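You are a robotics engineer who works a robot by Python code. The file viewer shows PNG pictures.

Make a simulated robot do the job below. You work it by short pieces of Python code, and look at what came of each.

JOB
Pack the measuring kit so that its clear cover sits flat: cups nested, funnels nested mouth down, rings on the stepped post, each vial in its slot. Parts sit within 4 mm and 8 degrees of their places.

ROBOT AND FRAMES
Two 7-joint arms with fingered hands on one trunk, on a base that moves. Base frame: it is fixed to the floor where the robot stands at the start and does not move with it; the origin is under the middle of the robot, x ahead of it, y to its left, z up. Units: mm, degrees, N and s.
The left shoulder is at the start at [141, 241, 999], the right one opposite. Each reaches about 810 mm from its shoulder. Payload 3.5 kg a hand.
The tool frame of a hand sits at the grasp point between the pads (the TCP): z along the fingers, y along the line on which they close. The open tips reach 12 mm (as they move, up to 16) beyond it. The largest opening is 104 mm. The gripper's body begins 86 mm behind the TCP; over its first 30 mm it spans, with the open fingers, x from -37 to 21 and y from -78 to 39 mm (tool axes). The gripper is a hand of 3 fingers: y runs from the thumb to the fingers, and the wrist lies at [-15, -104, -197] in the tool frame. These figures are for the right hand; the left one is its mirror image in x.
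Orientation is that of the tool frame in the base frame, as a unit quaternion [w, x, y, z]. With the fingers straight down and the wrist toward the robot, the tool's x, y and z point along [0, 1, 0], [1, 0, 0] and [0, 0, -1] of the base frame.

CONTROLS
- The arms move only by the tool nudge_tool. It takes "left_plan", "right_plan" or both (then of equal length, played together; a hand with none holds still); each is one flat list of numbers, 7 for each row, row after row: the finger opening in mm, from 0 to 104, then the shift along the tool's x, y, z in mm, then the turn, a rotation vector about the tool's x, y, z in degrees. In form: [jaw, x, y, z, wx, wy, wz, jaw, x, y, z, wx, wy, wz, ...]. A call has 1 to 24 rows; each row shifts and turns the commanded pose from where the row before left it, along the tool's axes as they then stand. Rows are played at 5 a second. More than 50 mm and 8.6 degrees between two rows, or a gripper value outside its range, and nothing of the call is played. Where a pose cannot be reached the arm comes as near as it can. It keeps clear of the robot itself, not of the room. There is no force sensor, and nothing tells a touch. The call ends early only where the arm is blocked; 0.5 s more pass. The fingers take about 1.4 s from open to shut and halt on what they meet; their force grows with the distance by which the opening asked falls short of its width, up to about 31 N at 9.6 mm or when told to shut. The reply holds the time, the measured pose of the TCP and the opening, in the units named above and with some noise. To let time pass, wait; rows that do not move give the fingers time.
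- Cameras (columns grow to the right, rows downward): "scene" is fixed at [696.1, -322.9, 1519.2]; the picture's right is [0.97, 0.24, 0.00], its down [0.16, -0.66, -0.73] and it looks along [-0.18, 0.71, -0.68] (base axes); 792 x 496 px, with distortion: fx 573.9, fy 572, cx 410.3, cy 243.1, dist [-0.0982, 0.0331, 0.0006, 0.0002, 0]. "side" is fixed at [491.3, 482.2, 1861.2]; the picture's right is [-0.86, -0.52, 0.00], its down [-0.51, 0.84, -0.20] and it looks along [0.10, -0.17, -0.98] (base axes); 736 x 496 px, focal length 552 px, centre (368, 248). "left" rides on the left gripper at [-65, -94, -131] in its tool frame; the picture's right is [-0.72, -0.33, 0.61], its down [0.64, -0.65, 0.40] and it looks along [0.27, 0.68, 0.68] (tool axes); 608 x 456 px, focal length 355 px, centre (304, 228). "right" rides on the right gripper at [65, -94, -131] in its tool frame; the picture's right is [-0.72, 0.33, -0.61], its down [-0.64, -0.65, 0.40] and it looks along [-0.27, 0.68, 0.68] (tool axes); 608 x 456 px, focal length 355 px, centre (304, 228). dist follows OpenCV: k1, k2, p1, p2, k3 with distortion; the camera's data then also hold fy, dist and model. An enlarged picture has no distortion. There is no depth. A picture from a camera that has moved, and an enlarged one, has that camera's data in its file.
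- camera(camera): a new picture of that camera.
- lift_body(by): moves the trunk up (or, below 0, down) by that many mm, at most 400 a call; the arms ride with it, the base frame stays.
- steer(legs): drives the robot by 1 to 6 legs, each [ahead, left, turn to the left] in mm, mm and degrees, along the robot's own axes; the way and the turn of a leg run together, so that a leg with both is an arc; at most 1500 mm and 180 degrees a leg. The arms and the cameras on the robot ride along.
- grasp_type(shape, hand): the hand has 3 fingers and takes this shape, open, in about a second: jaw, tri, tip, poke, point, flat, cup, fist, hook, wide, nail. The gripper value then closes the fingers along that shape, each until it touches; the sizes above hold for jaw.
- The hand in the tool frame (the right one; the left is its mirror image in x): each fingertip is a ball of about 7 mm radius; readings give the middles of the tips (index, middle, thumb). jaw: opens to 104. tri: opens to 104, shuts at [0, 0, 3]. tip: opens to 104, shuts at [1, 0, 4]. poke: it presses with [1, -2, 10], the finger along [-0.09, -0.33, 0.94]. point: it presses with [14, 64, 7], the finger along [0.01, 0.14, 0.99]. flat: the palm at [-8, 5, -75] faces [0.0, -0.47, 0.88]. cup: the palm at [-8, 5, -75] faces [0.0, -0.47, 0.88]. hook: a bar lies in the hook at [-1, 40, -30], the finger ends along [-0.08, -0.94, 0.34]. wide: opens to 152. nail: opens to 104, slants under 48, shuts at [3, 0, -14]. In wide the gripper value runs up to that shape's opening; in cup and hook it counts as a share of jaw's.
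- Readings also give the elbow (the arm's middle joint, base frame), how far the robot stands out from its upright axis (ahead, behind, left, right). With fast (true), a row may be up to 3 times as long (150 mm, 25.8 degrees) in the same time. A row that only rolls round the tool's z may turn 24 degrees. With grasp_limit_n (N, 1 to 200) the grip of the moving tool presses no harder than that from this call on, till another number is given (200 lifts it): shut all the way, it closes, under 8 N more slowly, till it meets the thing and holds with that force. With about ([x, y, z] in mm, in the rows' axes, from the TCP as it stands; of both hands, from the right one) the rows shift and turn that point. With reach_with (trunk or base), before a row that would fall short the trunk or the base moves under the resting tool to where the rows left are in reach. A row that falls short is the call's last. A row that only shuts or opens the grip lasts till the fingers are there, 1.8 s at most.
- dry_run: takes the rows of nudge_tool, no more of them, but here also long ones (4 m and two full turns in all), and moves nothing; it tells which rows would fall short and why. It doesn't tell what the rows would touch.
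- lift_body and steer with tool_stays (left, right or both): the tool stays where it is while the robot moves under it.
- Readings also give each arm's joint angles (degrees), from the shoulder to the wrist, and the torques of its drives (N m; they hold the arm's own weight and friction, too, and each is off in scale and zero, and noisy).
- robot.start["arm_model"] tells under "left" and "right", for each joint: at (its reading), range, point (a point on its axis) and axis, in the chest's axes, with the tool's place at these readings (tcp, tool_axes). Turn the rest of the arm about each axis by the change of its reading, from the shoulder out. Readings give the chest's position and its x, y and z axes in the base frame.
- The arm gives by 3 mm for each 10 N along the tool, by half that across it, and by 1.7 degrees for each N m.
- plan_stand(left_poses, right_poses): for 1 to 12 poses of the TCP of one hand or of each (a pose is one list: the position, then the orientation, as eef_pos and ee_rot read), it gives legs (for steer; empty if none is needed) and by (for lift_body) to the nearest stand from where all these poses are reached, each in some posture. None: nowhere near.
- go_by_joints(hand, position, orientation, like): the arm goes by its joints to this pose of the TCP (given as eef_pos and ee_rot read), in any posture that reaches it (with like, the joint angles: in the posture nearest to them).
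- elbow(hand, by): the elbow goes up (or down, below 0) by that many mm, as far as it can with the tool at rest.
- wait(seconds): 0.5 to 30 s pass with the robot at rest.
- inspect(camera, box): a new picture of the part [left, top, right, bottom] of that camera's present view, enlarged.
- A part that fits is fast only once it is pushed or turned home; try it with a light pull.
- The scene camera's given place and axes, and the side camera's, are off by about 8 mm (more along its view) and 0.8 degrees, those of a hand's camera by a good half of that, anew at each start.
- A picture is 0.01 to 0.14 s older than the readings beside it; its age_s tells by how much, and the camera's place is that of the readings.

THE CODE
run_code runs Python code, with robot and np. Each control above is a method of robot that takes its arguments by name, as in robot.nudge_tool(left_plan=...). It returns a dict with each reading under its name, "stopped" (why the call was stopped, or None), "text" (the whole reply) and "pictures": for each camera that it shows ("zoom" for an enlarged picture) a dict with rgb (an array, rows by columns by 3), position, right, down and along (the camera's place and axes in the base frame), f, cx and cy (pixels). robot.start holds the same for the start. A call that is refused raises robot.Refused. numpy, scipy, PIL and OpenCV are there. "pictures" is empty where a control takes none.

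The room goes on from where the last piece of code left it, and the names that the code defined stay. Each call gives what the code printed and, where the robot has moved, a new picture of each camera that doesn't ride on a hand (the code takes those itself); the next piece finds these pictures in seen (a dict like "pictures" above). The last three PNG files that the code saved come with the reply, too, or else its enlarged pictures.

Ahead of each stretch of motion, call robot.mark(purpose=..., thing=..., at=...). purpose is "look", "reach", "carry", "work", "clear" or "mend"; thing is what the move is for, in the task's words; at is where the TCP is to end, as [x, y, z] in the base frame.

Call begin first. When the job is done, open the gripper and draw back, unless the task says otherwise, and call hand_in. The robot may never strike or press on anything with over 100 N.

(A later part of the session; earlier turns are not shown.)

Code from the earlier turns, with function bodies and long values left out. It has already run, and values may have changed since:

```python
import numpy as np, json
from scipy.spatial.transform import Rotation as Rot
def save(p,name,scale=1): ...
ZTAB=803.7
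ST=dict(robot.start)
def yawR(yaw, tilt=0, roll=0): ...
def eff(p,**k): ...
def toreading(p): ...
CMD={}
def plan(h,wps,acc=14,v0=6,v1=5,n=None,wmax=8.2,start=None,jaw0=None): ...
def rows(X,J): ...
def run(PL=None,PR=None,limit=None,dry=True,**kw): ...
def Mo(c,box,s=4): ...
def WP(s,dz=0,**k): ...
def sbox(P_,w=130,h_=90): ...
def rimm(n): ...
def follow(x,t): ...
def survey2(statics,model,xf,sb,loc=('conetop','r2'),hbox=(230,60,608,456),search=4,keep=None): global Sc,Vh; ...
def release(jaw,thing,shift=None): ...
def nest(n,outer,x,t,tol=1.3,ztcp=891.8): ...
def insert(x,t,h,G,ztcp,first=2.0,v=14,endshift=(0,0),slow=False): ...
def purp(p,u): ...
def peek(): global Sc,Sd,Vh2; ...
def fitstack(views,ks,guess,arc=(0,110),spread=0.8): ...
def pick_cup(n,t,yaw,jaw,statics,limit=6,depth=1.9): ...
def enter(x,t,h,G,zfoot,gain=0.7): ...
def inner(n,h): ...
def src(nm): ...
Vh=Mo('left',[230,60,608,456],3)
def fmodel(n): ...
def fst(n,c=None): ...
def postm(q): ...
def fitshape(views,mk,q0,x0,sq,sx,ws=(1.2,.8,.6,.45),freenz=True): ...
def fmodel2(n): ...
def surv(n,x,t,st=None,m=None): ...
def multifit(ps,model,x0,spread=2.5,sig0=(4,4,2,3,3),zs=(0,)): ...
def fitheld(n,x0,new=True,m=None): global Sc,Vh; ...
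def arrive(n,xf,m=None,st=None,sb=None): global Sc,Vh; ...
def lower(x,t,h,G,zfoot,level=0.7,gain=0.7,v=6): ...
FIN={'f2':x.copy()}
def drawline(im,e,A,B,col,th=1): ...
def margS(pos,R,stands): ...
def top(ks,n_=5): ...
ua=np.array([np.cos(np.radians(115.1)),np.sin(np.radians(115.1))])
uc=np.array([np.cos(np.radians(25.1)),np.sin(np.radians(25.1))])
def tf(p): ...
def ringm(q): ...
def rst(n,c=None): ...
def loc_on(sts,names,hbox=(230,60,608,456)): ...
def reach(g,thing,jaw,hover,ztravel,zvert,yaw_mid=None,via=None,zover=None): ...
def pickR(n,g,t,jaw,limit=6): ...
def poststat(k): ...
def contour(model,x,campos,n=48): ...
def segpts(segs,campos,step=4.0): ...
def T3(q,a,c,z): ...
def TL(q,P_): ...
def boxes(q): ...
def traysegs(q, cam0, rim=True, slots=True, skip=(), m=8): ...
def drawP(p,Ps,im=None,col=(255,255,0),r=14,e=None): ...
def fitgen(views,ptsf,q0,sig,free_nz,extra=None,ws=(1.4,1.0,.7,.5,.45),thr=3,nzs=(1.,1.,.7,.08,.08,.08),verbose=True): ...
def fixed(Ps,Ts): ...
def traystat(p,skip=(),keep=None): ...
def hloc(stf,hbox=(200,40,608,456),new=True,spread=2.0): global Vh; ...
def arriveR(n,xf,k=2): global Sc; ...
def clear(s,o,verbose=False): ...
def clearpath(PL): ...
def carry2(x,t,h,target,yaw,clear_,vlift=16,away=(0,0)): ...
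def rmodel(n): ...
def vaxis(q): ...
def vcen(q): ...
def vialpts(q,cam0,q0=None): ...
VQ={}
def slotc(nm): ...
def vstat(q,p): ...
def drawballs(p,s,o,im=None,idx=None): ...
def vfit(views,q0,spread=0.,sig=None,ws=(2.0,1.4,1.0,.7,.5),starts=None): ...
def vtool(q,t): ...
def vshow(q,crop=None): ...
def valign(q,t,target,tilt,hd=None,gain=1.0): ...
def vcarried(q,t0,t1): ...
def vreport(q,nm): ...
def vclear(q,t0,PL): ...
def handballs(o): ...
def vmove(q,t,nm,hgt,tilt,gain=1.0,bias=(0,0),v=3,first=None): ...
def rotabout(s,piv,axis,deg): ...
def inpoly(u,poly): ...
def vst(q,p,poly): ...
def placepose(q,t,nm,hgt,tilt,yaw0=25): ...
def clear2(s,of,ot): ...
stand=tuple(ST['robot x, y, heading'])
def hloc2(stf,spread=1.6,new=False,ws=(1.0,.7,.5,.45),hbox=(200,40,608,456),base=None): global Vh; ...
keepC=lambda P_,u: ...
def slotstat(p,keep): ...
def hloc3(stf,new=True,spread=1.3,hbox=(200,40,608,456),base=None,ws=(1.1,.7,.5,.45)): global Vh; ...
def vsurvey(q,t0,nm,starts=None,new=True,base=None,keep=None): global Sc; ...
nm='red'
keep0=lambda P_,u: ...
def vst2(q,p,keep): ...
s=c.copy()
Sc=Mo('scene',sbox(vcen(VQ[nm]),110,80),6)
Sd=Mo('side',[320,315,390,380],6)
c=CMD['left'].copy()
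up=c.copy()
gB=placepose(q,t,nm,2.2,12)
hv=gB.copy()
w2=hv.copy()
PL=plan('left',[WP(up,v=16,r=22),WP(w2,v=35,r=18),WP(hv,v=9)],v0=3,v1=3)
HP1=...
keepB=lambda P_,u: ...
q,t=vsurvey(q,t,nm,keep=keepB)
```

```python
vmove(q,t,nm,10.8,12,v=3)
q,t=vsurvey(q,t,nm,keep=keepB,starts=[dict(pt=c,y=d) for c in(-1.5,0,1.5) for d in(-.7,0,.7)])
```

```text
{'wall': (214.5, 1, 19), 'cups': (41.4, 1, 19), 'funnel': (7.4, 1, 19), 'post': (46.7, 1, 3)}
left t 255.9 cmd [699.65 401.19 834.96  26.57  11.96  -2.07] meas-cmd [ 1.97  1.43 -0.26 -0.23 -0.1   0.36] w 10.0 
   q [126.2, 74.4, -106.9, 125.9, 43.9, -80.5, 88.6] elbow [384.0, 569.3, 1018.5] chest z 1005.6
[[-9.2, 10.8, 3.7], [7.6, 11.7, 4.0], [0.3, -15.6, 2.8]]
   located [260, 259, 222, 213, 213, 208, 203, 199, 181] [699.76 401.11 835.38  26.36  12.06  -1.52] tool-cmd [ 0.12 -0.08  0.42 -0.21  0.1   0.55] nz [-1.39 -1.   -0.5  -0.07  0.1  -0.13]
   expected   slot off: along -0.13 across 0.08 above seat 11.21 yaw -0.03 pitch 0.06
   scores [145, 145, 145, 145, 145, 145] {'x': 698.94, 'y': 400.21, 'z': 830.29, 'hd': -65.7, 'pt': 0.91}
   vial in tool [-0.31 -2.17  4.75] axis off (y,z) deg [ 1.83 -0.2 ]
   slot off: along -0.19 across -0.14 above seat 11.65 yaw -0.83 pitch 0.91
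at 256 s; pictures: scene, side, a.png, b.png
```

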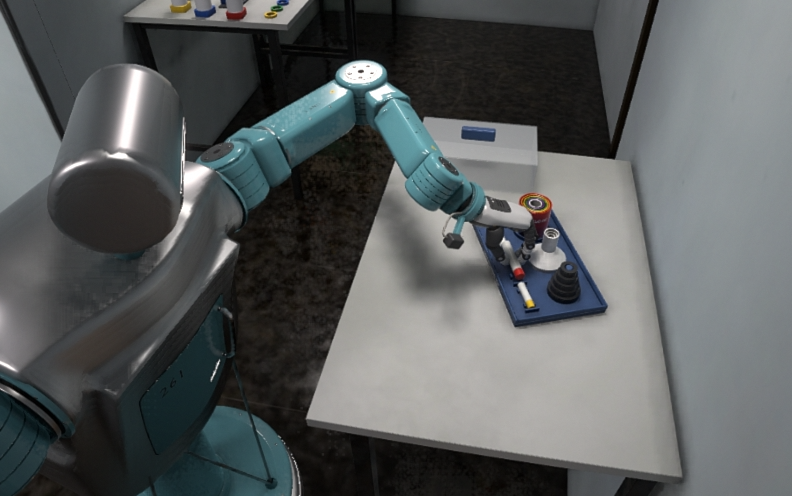

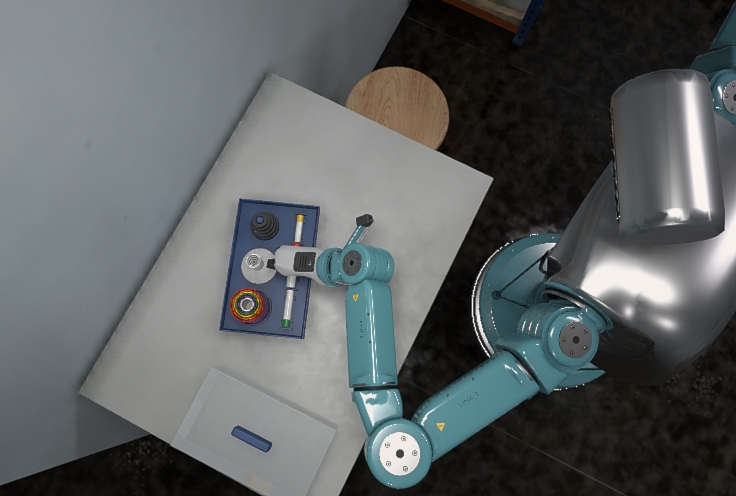

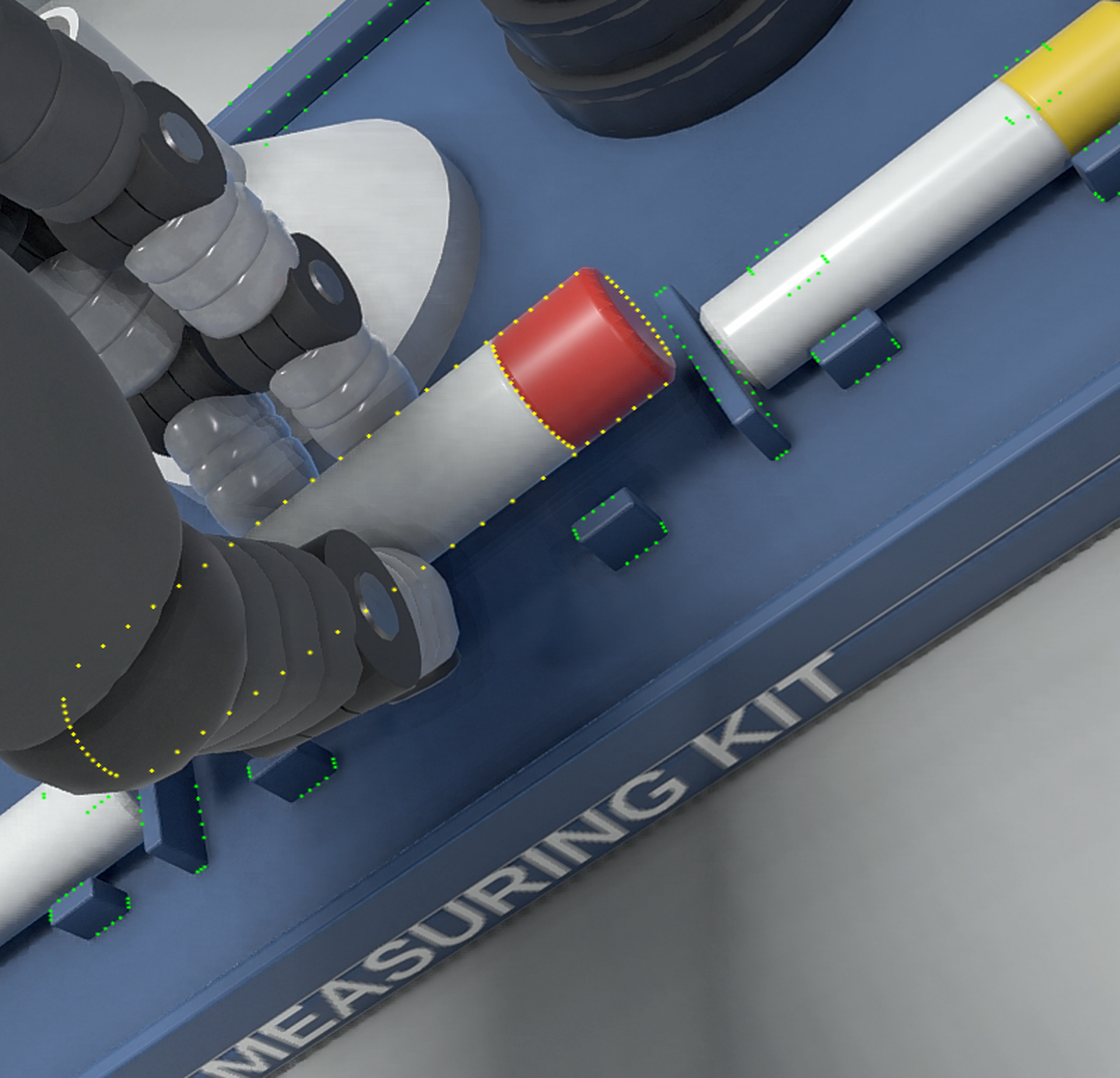

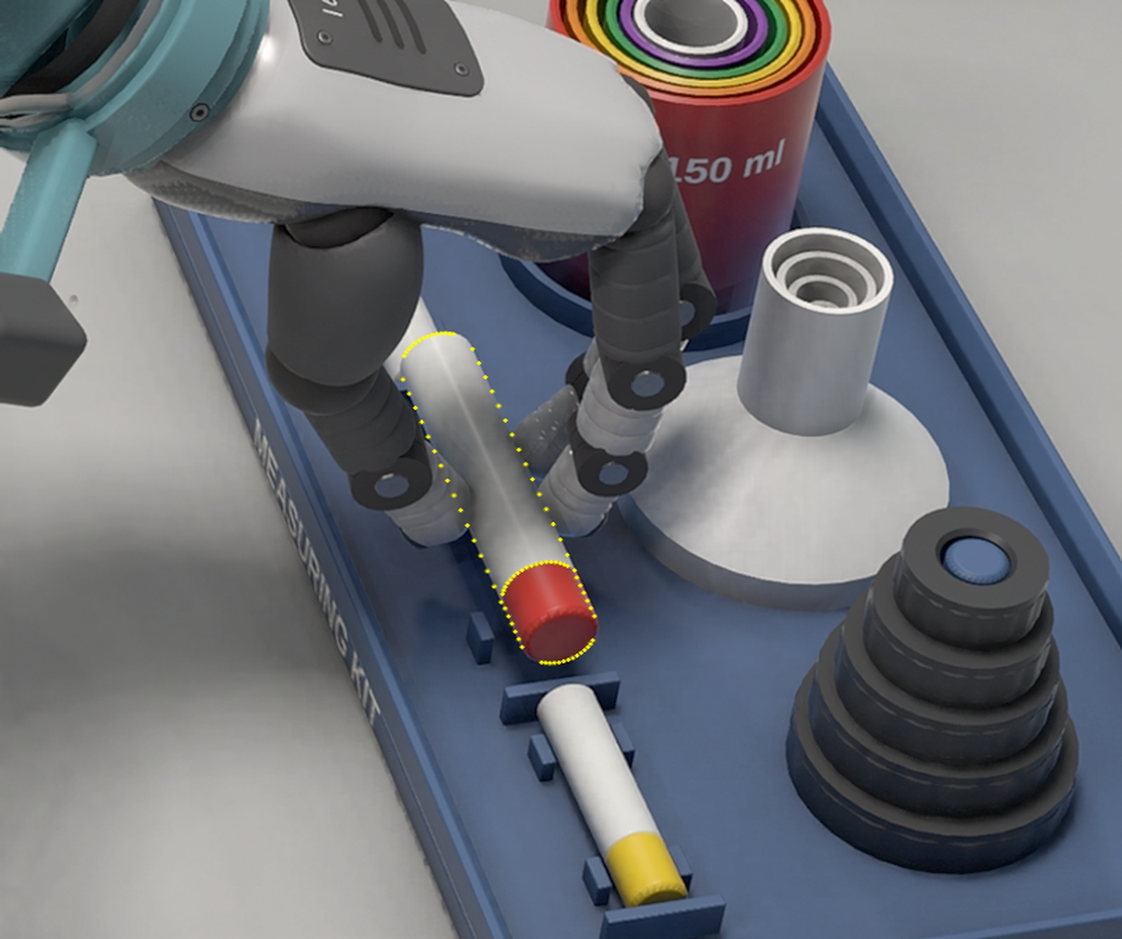

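```python
CMD['left'][:3]=t[:3]; g=CMD['left'].copy(); g[:2]+=0.1*ua+0.05*uc; g[2]-=5.0; g[3]+=0.45
PL=plan('left',[WP(g,v=2.5)],v0=2,v1=1.5); print(len(PL[1])); run(PL); print(ST['left_fingertips'])
q,t=vsurvey(q,t,nm,keep=keepB,starts=[dict(pt=c,y=d) for c in(-2,0,2) for d in(-.7,0,.7)]); print(clear2(t,10,17),clear(t,24))
```

```text
3
left t 256.8 cmd [699.77 401.22 830.38  27.02  11.96  -2.07] meas-cmd [ 0.55  1.6  -1.38 -0.15  0.05  0.27] w 10.0 
   q [125.4, 74.3, -107.2, 125.8, 43.0, -80.5, 89.5] elbow [385.7, 567.5, 1019.8] chest z 1005.6
[[-9.2, 10.8, 3.7], [7.6, 11.7, 4.0], [0.3, -15.6, 2.8]]
   located [238, 237, 223, 216, 189, 175, 174, 170, 159] [699.64 402.22 830.77  26.77  12.13  -1.62] tool-cmd [-0.12  1.    0.39 -0.26  0.18  0.45] nz [-1.6  -1.53  0.43 -0.09 -0.02 -0.03]
   expected   slot off: along 0.86 across 0.23 above seat 7.03 yaw -0.45 pitch 1.00
   scores [145, 145, 145, 145, 144, 144] {'x': 698.9, 'y': 401.3, 'z': 825.87, 'hd': -65.26, 'pt': 1.0}
   vial in tool [-0.36 -2.08  4.57] axis off (y,z) deg [ 1.77 -0.22]
   slot off: along 0.81 across 0.28 above seat 7.22 yaw -0.39 pitch 1.00
rim 9.7(25) cups 40.9(19) floor 6.3(24) {'wall': (212.3, 19), 'cups': (39.6, 19), 'funnel': (4.9, 19), 'post': (44.3, 3)}
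at 257 s; pictures: scene, side, a.png, b.png
```

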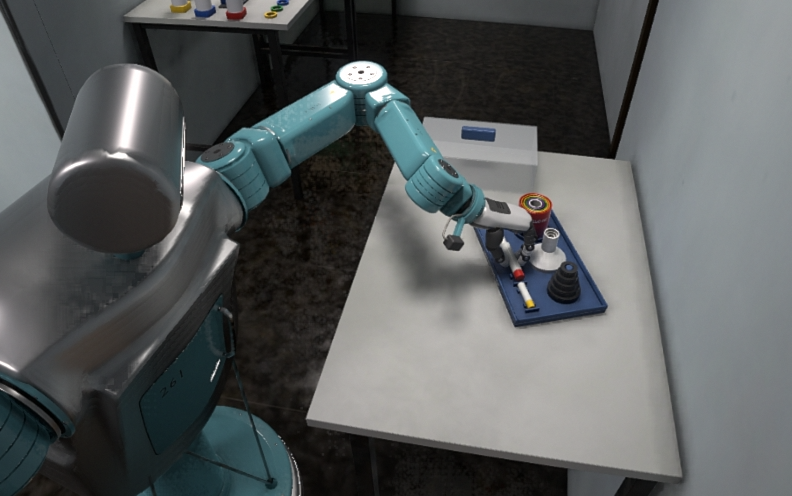

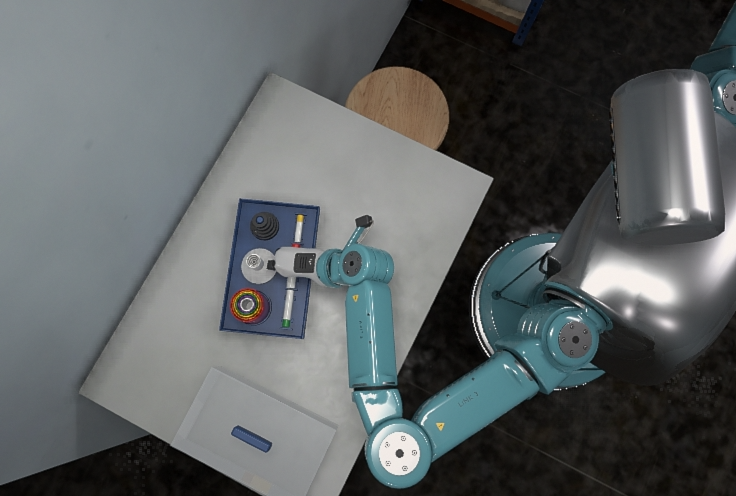

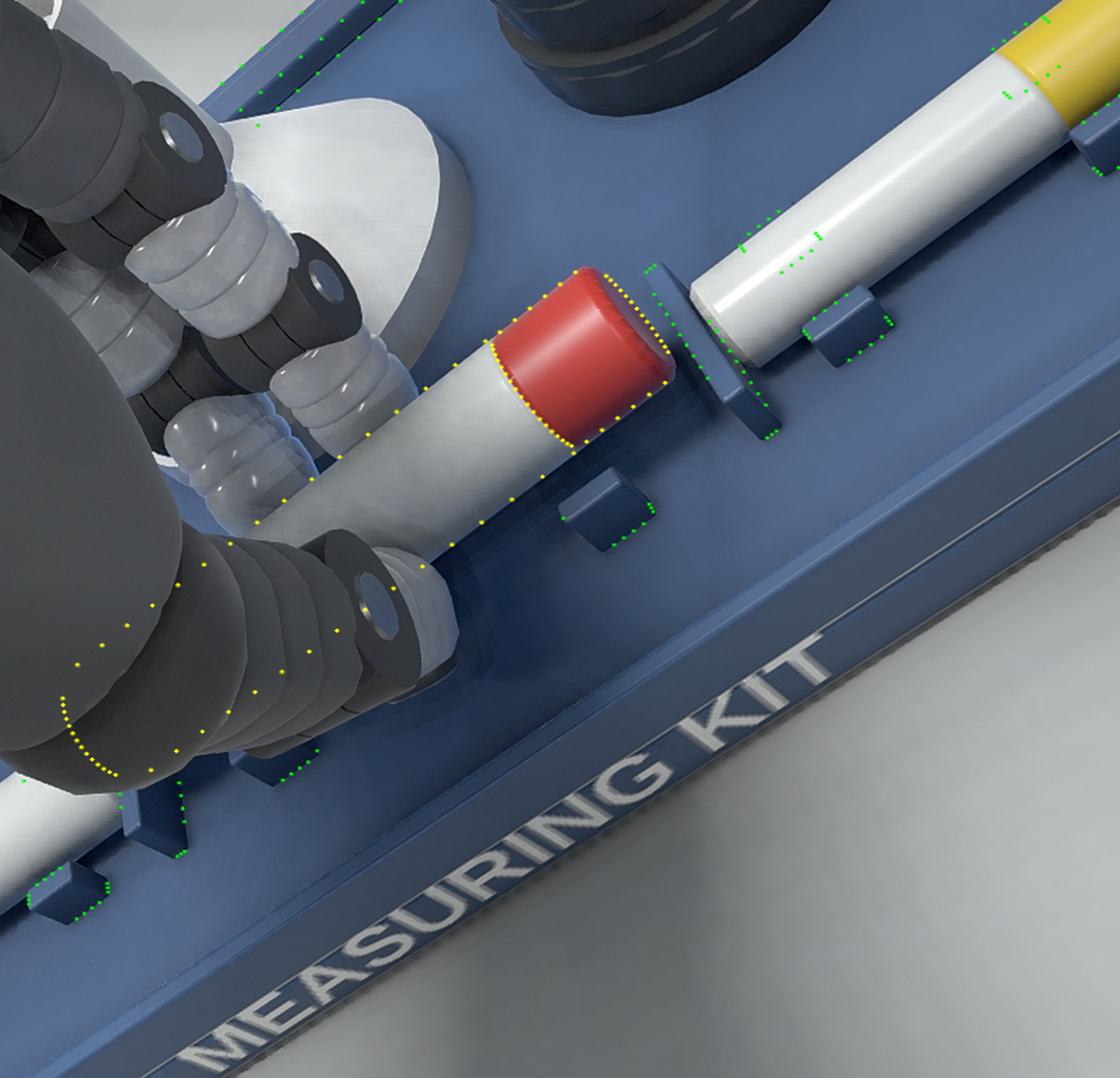

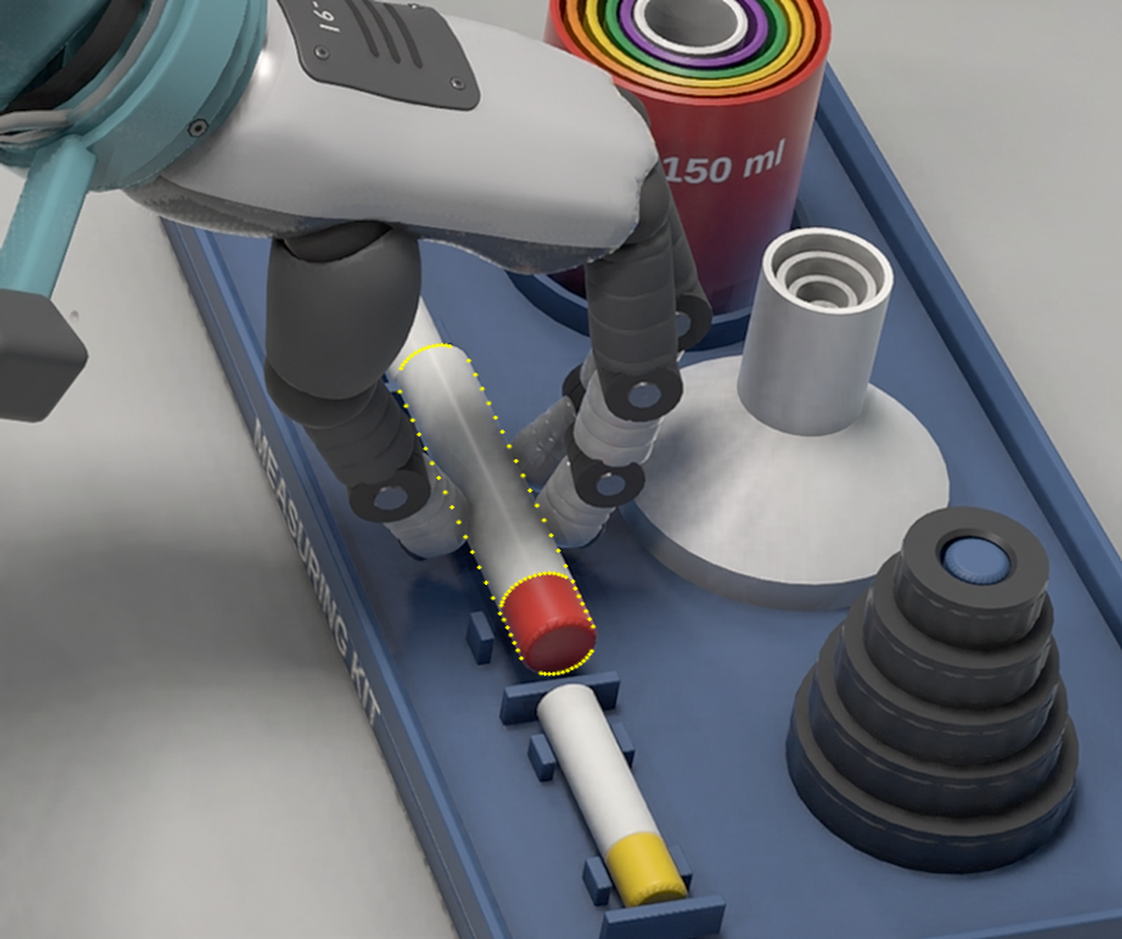

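```python
CMD['left'][:3]=t[:3]; g=CMD['left'].copy(); g[:2]+=-0.8*ua-0.2*uc; g[2]-=5.2; g[3]+=0.2
PL=plan('left',[WP(g,v=2.5)],v0=2,v1=1.5); print(len(PL[1])); run(PL); print(ST['left_fingertips'])
q,t=vsurvey(q,t,nm,keep=keepB,starts=[dict(pt=c,y=d) for c in(-2,0,2) for d in(-.7,0,.7)]); print(clear2(t,10,17),clear2(t,20,25),clear(t,23))
```

```text
3
left t 257.6 cmd [699.8  401.42 825.57  27.22  11.96  -2.07] meas-cmd [ 0.41  0.11  0.13 -0.27  0.09  0.42] w 10.0 
   q [124.6, 74.1, -107.3, 125.8, 42.2, -80.2, 90.2] elbow [385.4, 571.4, 1020.4] chest z 1005.8
[[-9.2, 10.8, 3.7], [7.6, 11.7, 4.0], [0.3, -15.6, 2.8]]
   located [219, 218, 217, 206, 181, 159, 155, 149, 109] [699.95 401.48 826.47  26.9   12.17  -1.68] tool-cmd [ 0.15  0.06  0.9  -0.33  0.21  0.39] nz [-0.58 -0.57  0.01 -0.03  0.06  0.15]
   expected   slot off: along 0.00 across 0.25 above seat 2.92 yaw -0.28 pitch 1.06
   scores [145, 145, 144, 144, 144, 144] {'x': 699.19, 'y': 400.71, 'z': 821.6, 'hd': -65.7, 'pt': 1.07}
   vial in tool [-0.21 -2.04  4.55] axis off (y,z) deg [ 2.31 -0.09]
   slot off: along 0.15 across 0.29 above seat 2.95 yaw -0.83 pitch 1.07
rim 6.4(26) cups 41.6(19) floor 2.0(24) rim 3.6(26) cups 40.6(19) floor 1.1(24) {'wall': (212.4, 19), 'cups': (40.3, 19), 'funnel': (5.1, 19), 'post': (42.8, 3)}
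at 258 s; pictures: scene, side, a.png, b.png
```

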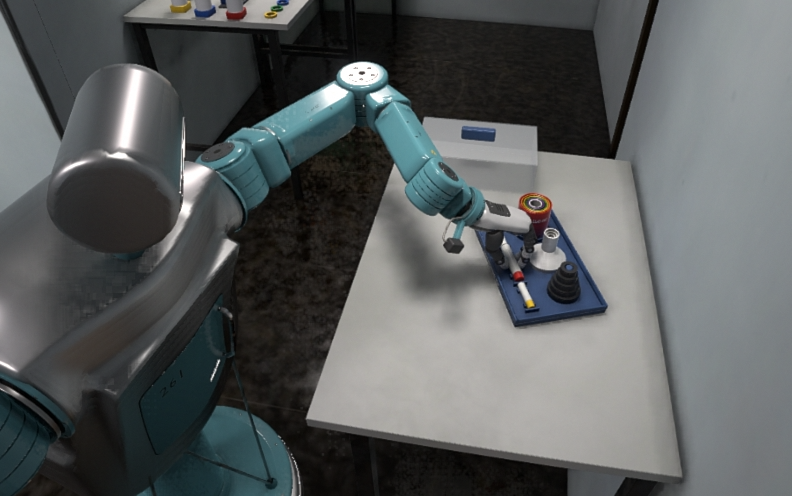

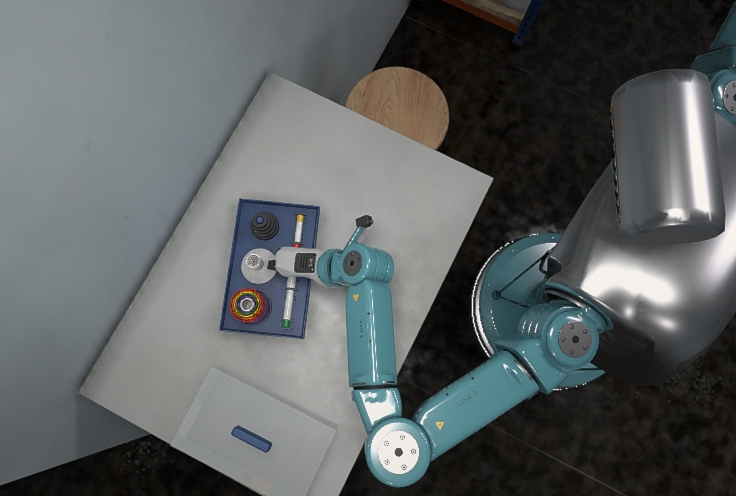

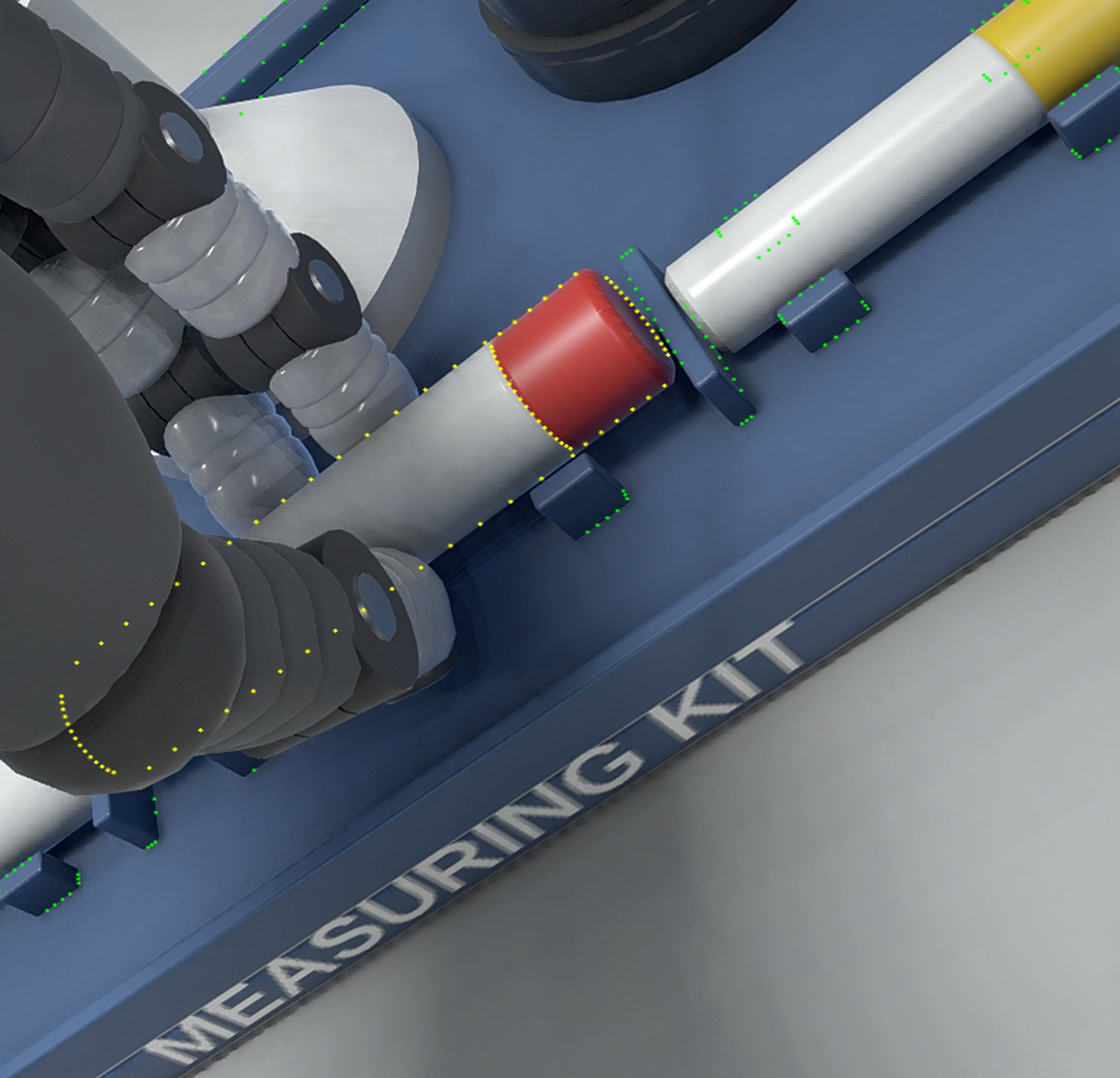

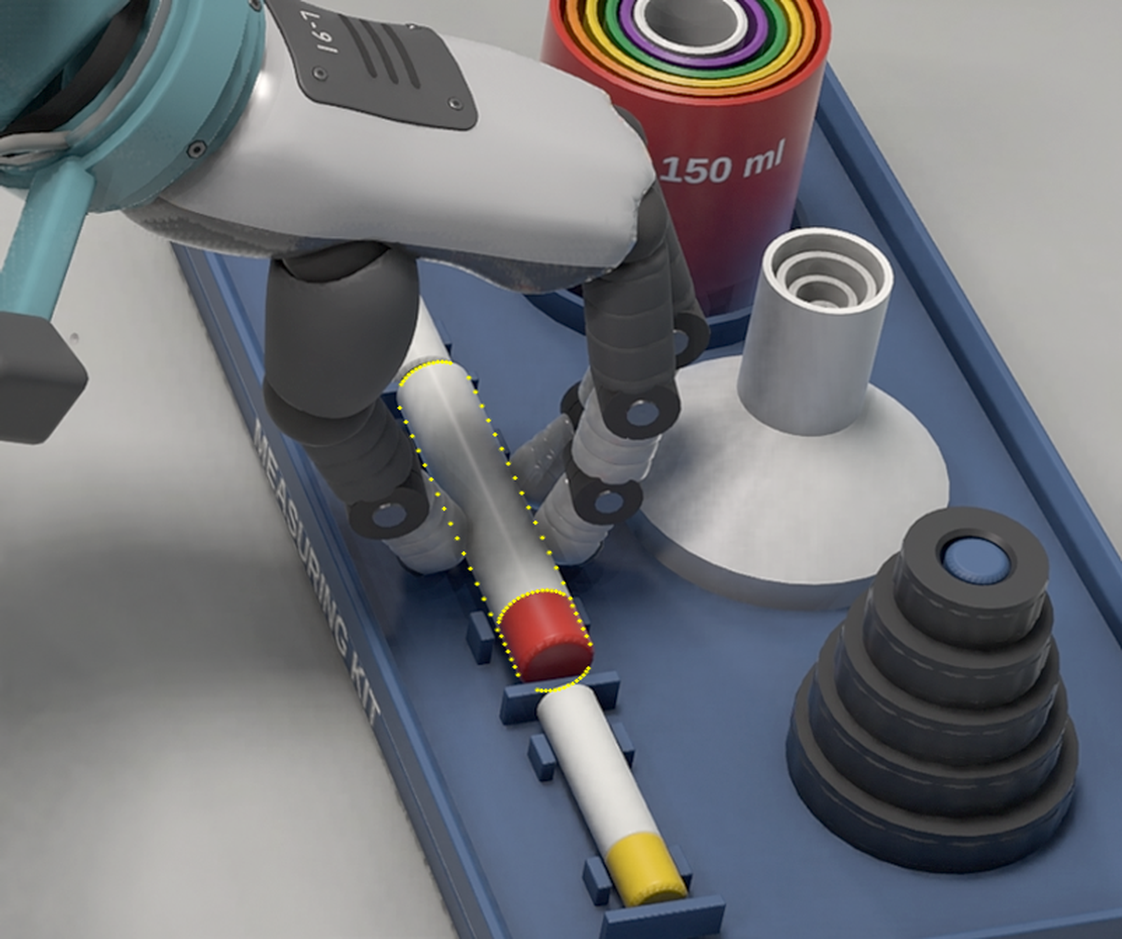

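```python
release(22,'red vial'); print(ST['left_fingertips'])
q0=dict(q); q0['z']-=2.9; q0['pt']=0
q,t=vsurvey(q0,t,nm,keep=keepB,starts=[dict(hd=c,x=d) for c in(-1,0,1) for d in(-.7,0,.7)])
CS=Mo('scene',[405,105,550,200],6); CD=Mo('side',[160,355,350,496],6)
save(CS['rgb'],'b.png',1.4); save(CD['rgb'],'c.png',1.2)
```

```text
left t 259.1 cmd [699.8  401.42 825.57  27.22  11.96  -2.07] meas-cmd [ 1.61  1.41  0.13 -0.25  0.06  0.25] w 22.3 
   q [124.7, 74.0, -107.2, 125.7, 42.3, -80.2, 90.2] elbow [385.4, 571.4, 1020.4] chest z 1005.7
[[-8.2, 16.7, 4.0], [8.0, 18.0, 4.8], [0.3, -19.9, 2.1]]
   located [222, 221, 212, 192, 184, 180, 151, 148, 144] [700.74 401.02 826.93  26.95  12.24  -1.75] tool-cmd [ 0.94 -0.4   1.37 -0.28  0.28  0.32] nz [-1.59 -0.41 -1.98 -0.04  0.05  0.1 ]
   expected   slot off: along -0.61 across 0.82 above seat 0.51 yaw -0.79 pitch 0.07
   scores [142, 141, 141, 141, 141, 141] {'x': 699.82, 'y': 400.79, 'z': 819.34, 'hd': -64.93, 'pt': 0.05}
   vial in tool [ 0.43 -2.52  7.21] axis off (y,z) deg [ 1.82 -1.31]
   slot off: along -0.04 across 0.89 above seat 0.69 yaw -0.06 pitch 0.05
at 259 s; pictures: scene, side, a.png, b.png, c.png
```

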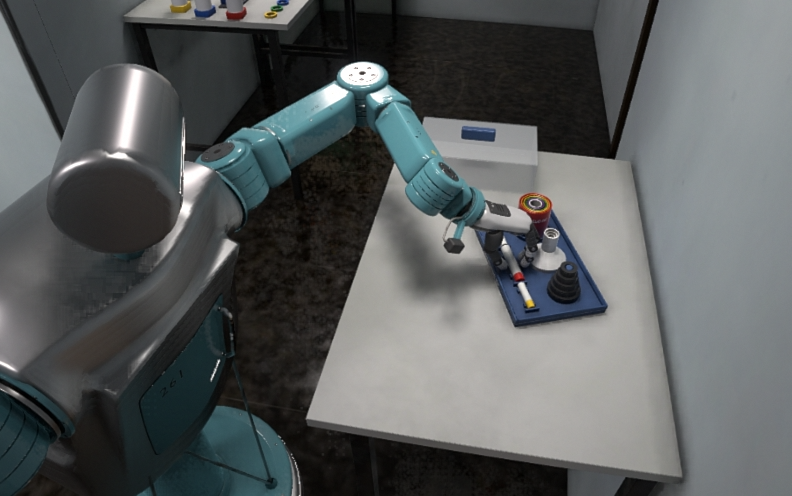

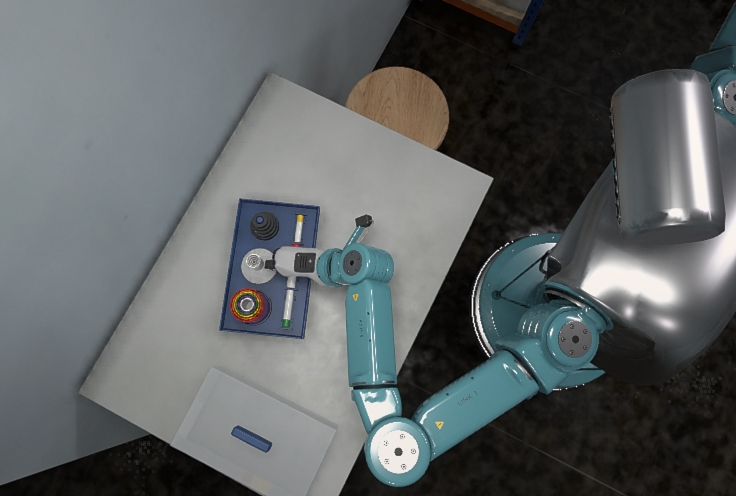

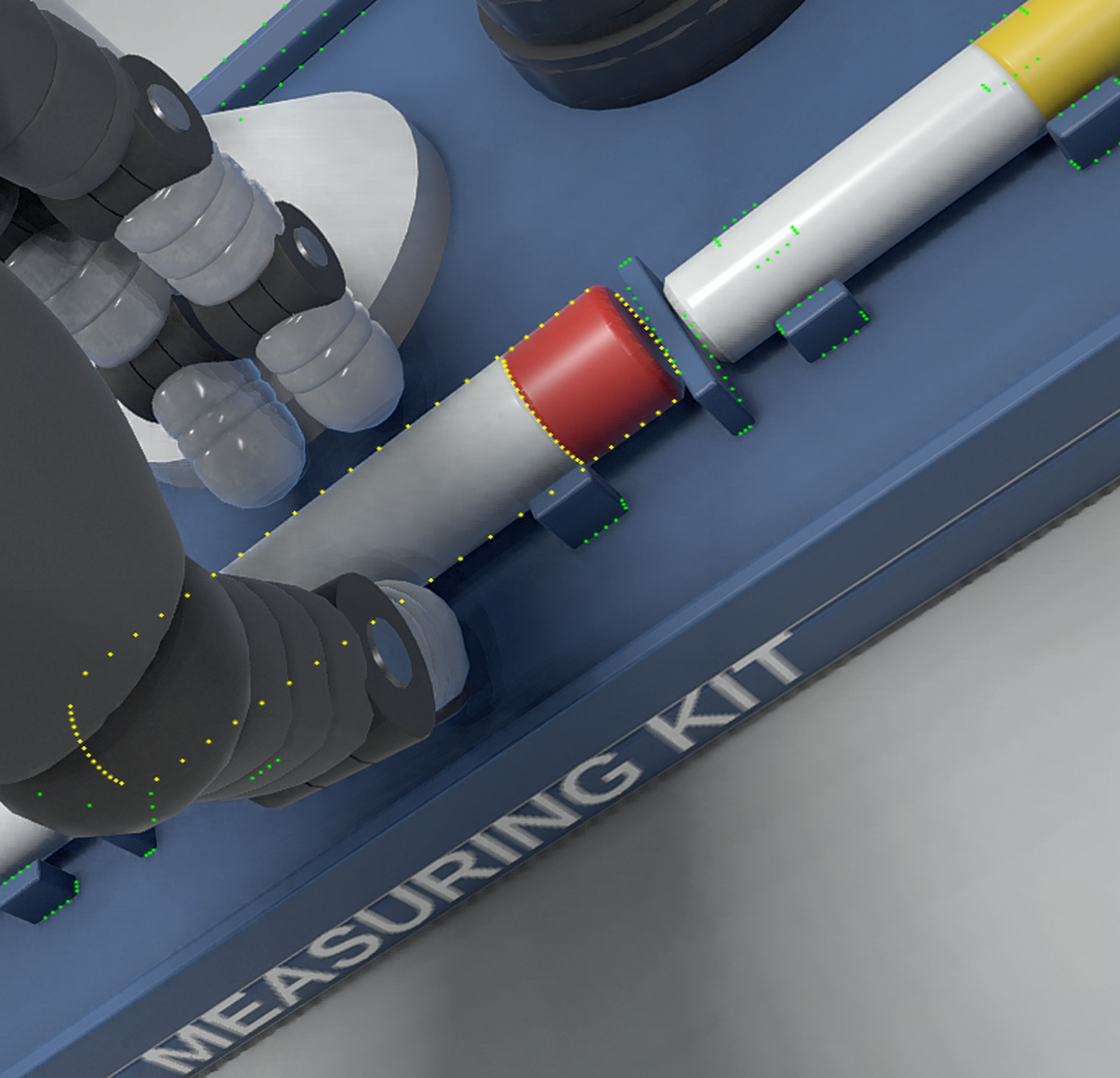

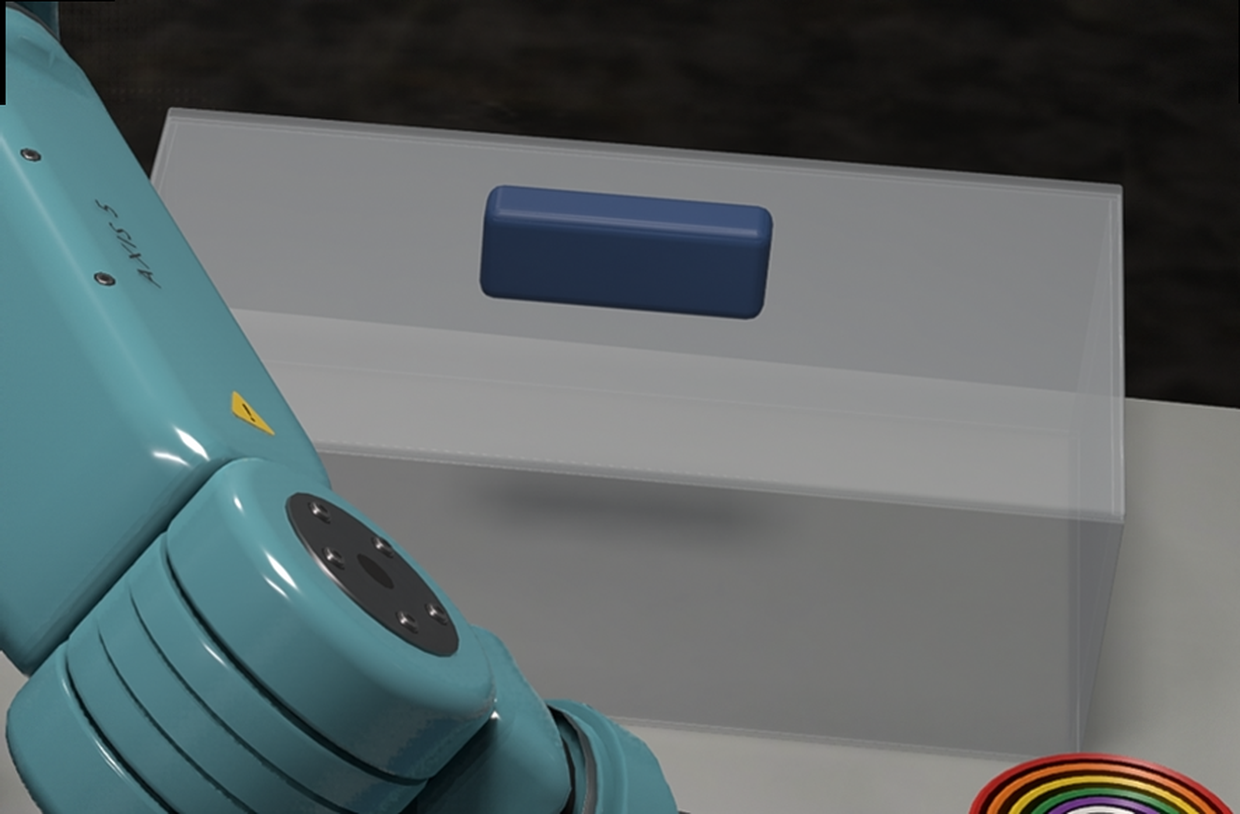

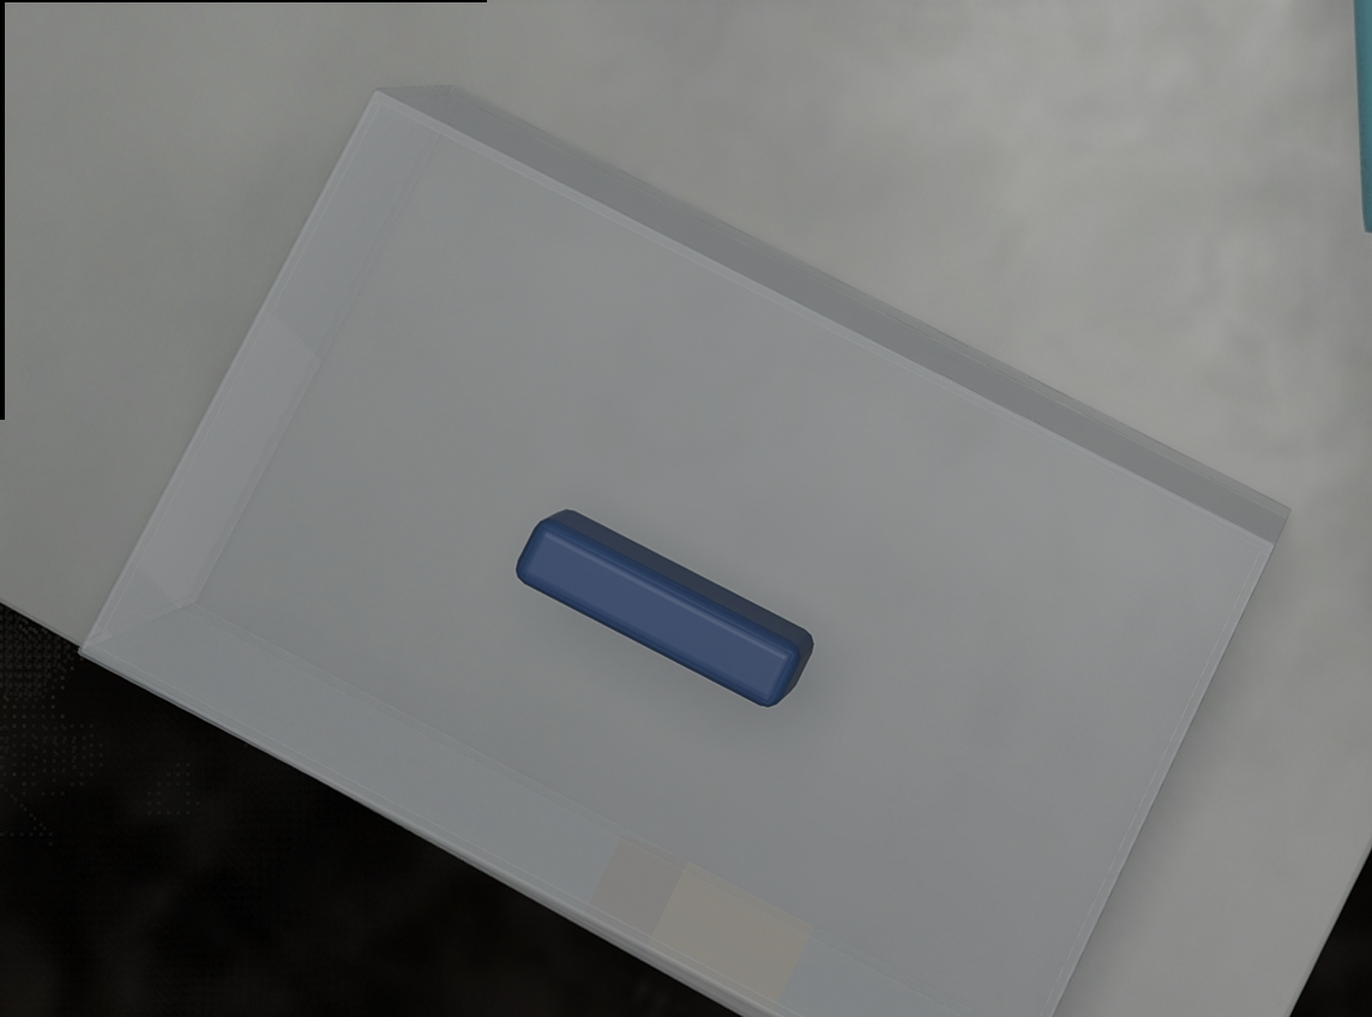

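```python
FIN['red']=dict(q)
def cR(k): return Rot.from_euler('ZYX',[k['hd'],k['pt'],k['ro']],degrees=True).as_matrix()
def cO(k): return np.array([k['x'],k['y'],k['z']])       # middle of the cover's top face
def cW(k,P_): return np.asarray(P_,float)@cR(k).T+cO(k)
def boxedges(k,k0,cam,cen,half,r,mode,step,m):
    # edges of a (rounded) box in the cover's frame; mode 'sil' = outline only, 'vis' = all edges seen directly
    c0=cR(k0).T@(cam-cO(k0)); c1=cR(k).T@(cam-cO(k)); (cen0,half0),(cen1,half1)=(cen(k0),half(k0)),(cen(k),half(k)); Ps=[];Ts=[];ids=[]
    for ax in range(3):
        i,j=[a for a in range(3) if a!=ax]
        for si in(-1,1):
            for sj in(-1,1):
                vi=si*(c0[i]-cen0[i])>half0[i]; vj=sj*(c0[j]-cen0[j])>half0[j]
                if (mode=='sil' and vi==vj) or (mode=='vis' and not(vi or vj)): continue
                n=max(3,int(2*half0[ax]/step)); p=np.tile(cen1,(n,1)).astype(float); p[:,ax]+=np.linspace(-1,1,n)*(half1[ax]-r-m); p[:,i]+=si*(half1[i]-r); p[:,j]+=sj*(half1[j]-r)
                e=np.eye(3)[ax]; nn=np.cross(e,c1-p[0]); nn/=np.linalg.norm(nn); nn*=np.sign(nn[i]*si+nn[j]*sj) if vi!=vj else 0
                Ps.append(p+r*nn); Ts.append(np.tile(e,(n,1))); ids+= [ax*100+(si+1)*5+(sj+1)//2]*n
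    return cW(k,np.vstack(Ps)),np.vstack(Ts)@cR(k).T,np.array(ids)
def coverpts(k,cam,k0=None,mode='vis',handle=True,body=True):
    k0=k0 or k; O=[]
    if body: O.append(boxedges(k,k0,cam,lambda k:np.array([0,0,-k['H']/2]),lambda k:np.array([k['L'],k['W'],k['H']])/2,0.,mode,5,4))
    if handle:
        b=boxedges(k,k0,cam,lambda k:np.array([k['hx'],k['hy'],k['hh']/2]),lambda k:np.array([k['hl'],k['hw'],k['hh']])/2,k['hr'],'sil',1.6,.5); O.append((b[0],b[1],b[2]+1000))
    return tuple(np.concatenate([o[i] for o in O]) for i in range(3))
K=dict(x=588,y=691,z=ZTAB+74,hd=5.6,pt=0,ro=0,L=243,W=144,H=74,hl=70,hw=16,hh=28,hr=3,hx=0,hy=0)
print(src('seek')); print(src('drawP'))
save(drawP(CS,coverpts(K,eff(CS)['position'])[0]),'a.png',1.4); save(drawP(CD,coverpts(K,eff(CD)['position'])[0]),'b.png',1.2)
```

```text
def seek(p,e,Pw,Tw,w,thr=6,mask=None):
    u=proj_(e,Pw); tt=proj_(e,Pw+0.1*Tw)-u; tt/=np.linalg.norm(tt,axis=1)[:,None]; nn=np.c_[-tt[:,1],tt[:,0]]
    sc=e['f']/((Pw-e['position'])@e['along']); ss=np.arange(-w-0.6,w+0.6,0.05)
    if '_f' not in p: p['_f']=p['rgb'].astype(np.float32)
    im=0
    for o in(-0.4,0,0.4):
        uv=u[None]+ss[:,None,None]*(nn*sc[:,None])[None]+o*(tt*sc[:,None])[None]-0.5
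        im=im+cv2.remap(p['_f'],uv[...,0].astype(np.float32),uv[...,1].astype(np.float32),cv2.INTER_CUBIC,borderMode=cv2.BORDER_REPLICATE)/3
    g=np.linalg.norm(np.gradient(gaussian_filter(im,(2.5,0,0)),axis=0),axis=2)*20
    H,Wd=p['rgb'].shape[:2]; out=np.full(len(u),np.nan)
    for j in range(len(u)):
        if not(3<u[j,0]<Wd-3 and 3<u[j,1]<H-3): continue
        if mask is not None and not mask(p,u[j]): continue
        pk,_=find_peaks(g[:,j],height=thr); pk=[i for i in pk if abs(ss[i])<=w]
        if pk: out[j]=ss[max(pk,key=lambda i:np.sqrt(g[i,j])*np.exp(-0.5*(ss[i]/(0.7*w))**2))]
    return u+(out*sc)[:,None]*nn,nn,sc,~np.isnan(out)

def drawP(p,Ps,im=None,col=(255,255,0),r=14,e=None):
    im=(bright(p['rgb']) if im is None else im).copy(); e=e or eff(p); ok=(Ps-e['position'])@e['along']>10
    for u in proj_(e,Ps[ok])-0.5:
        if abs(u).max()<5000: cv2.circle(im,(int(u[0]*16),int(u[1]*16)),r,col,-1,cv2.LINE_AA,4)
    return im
at 259 s; pictures: a.png, b.png
```

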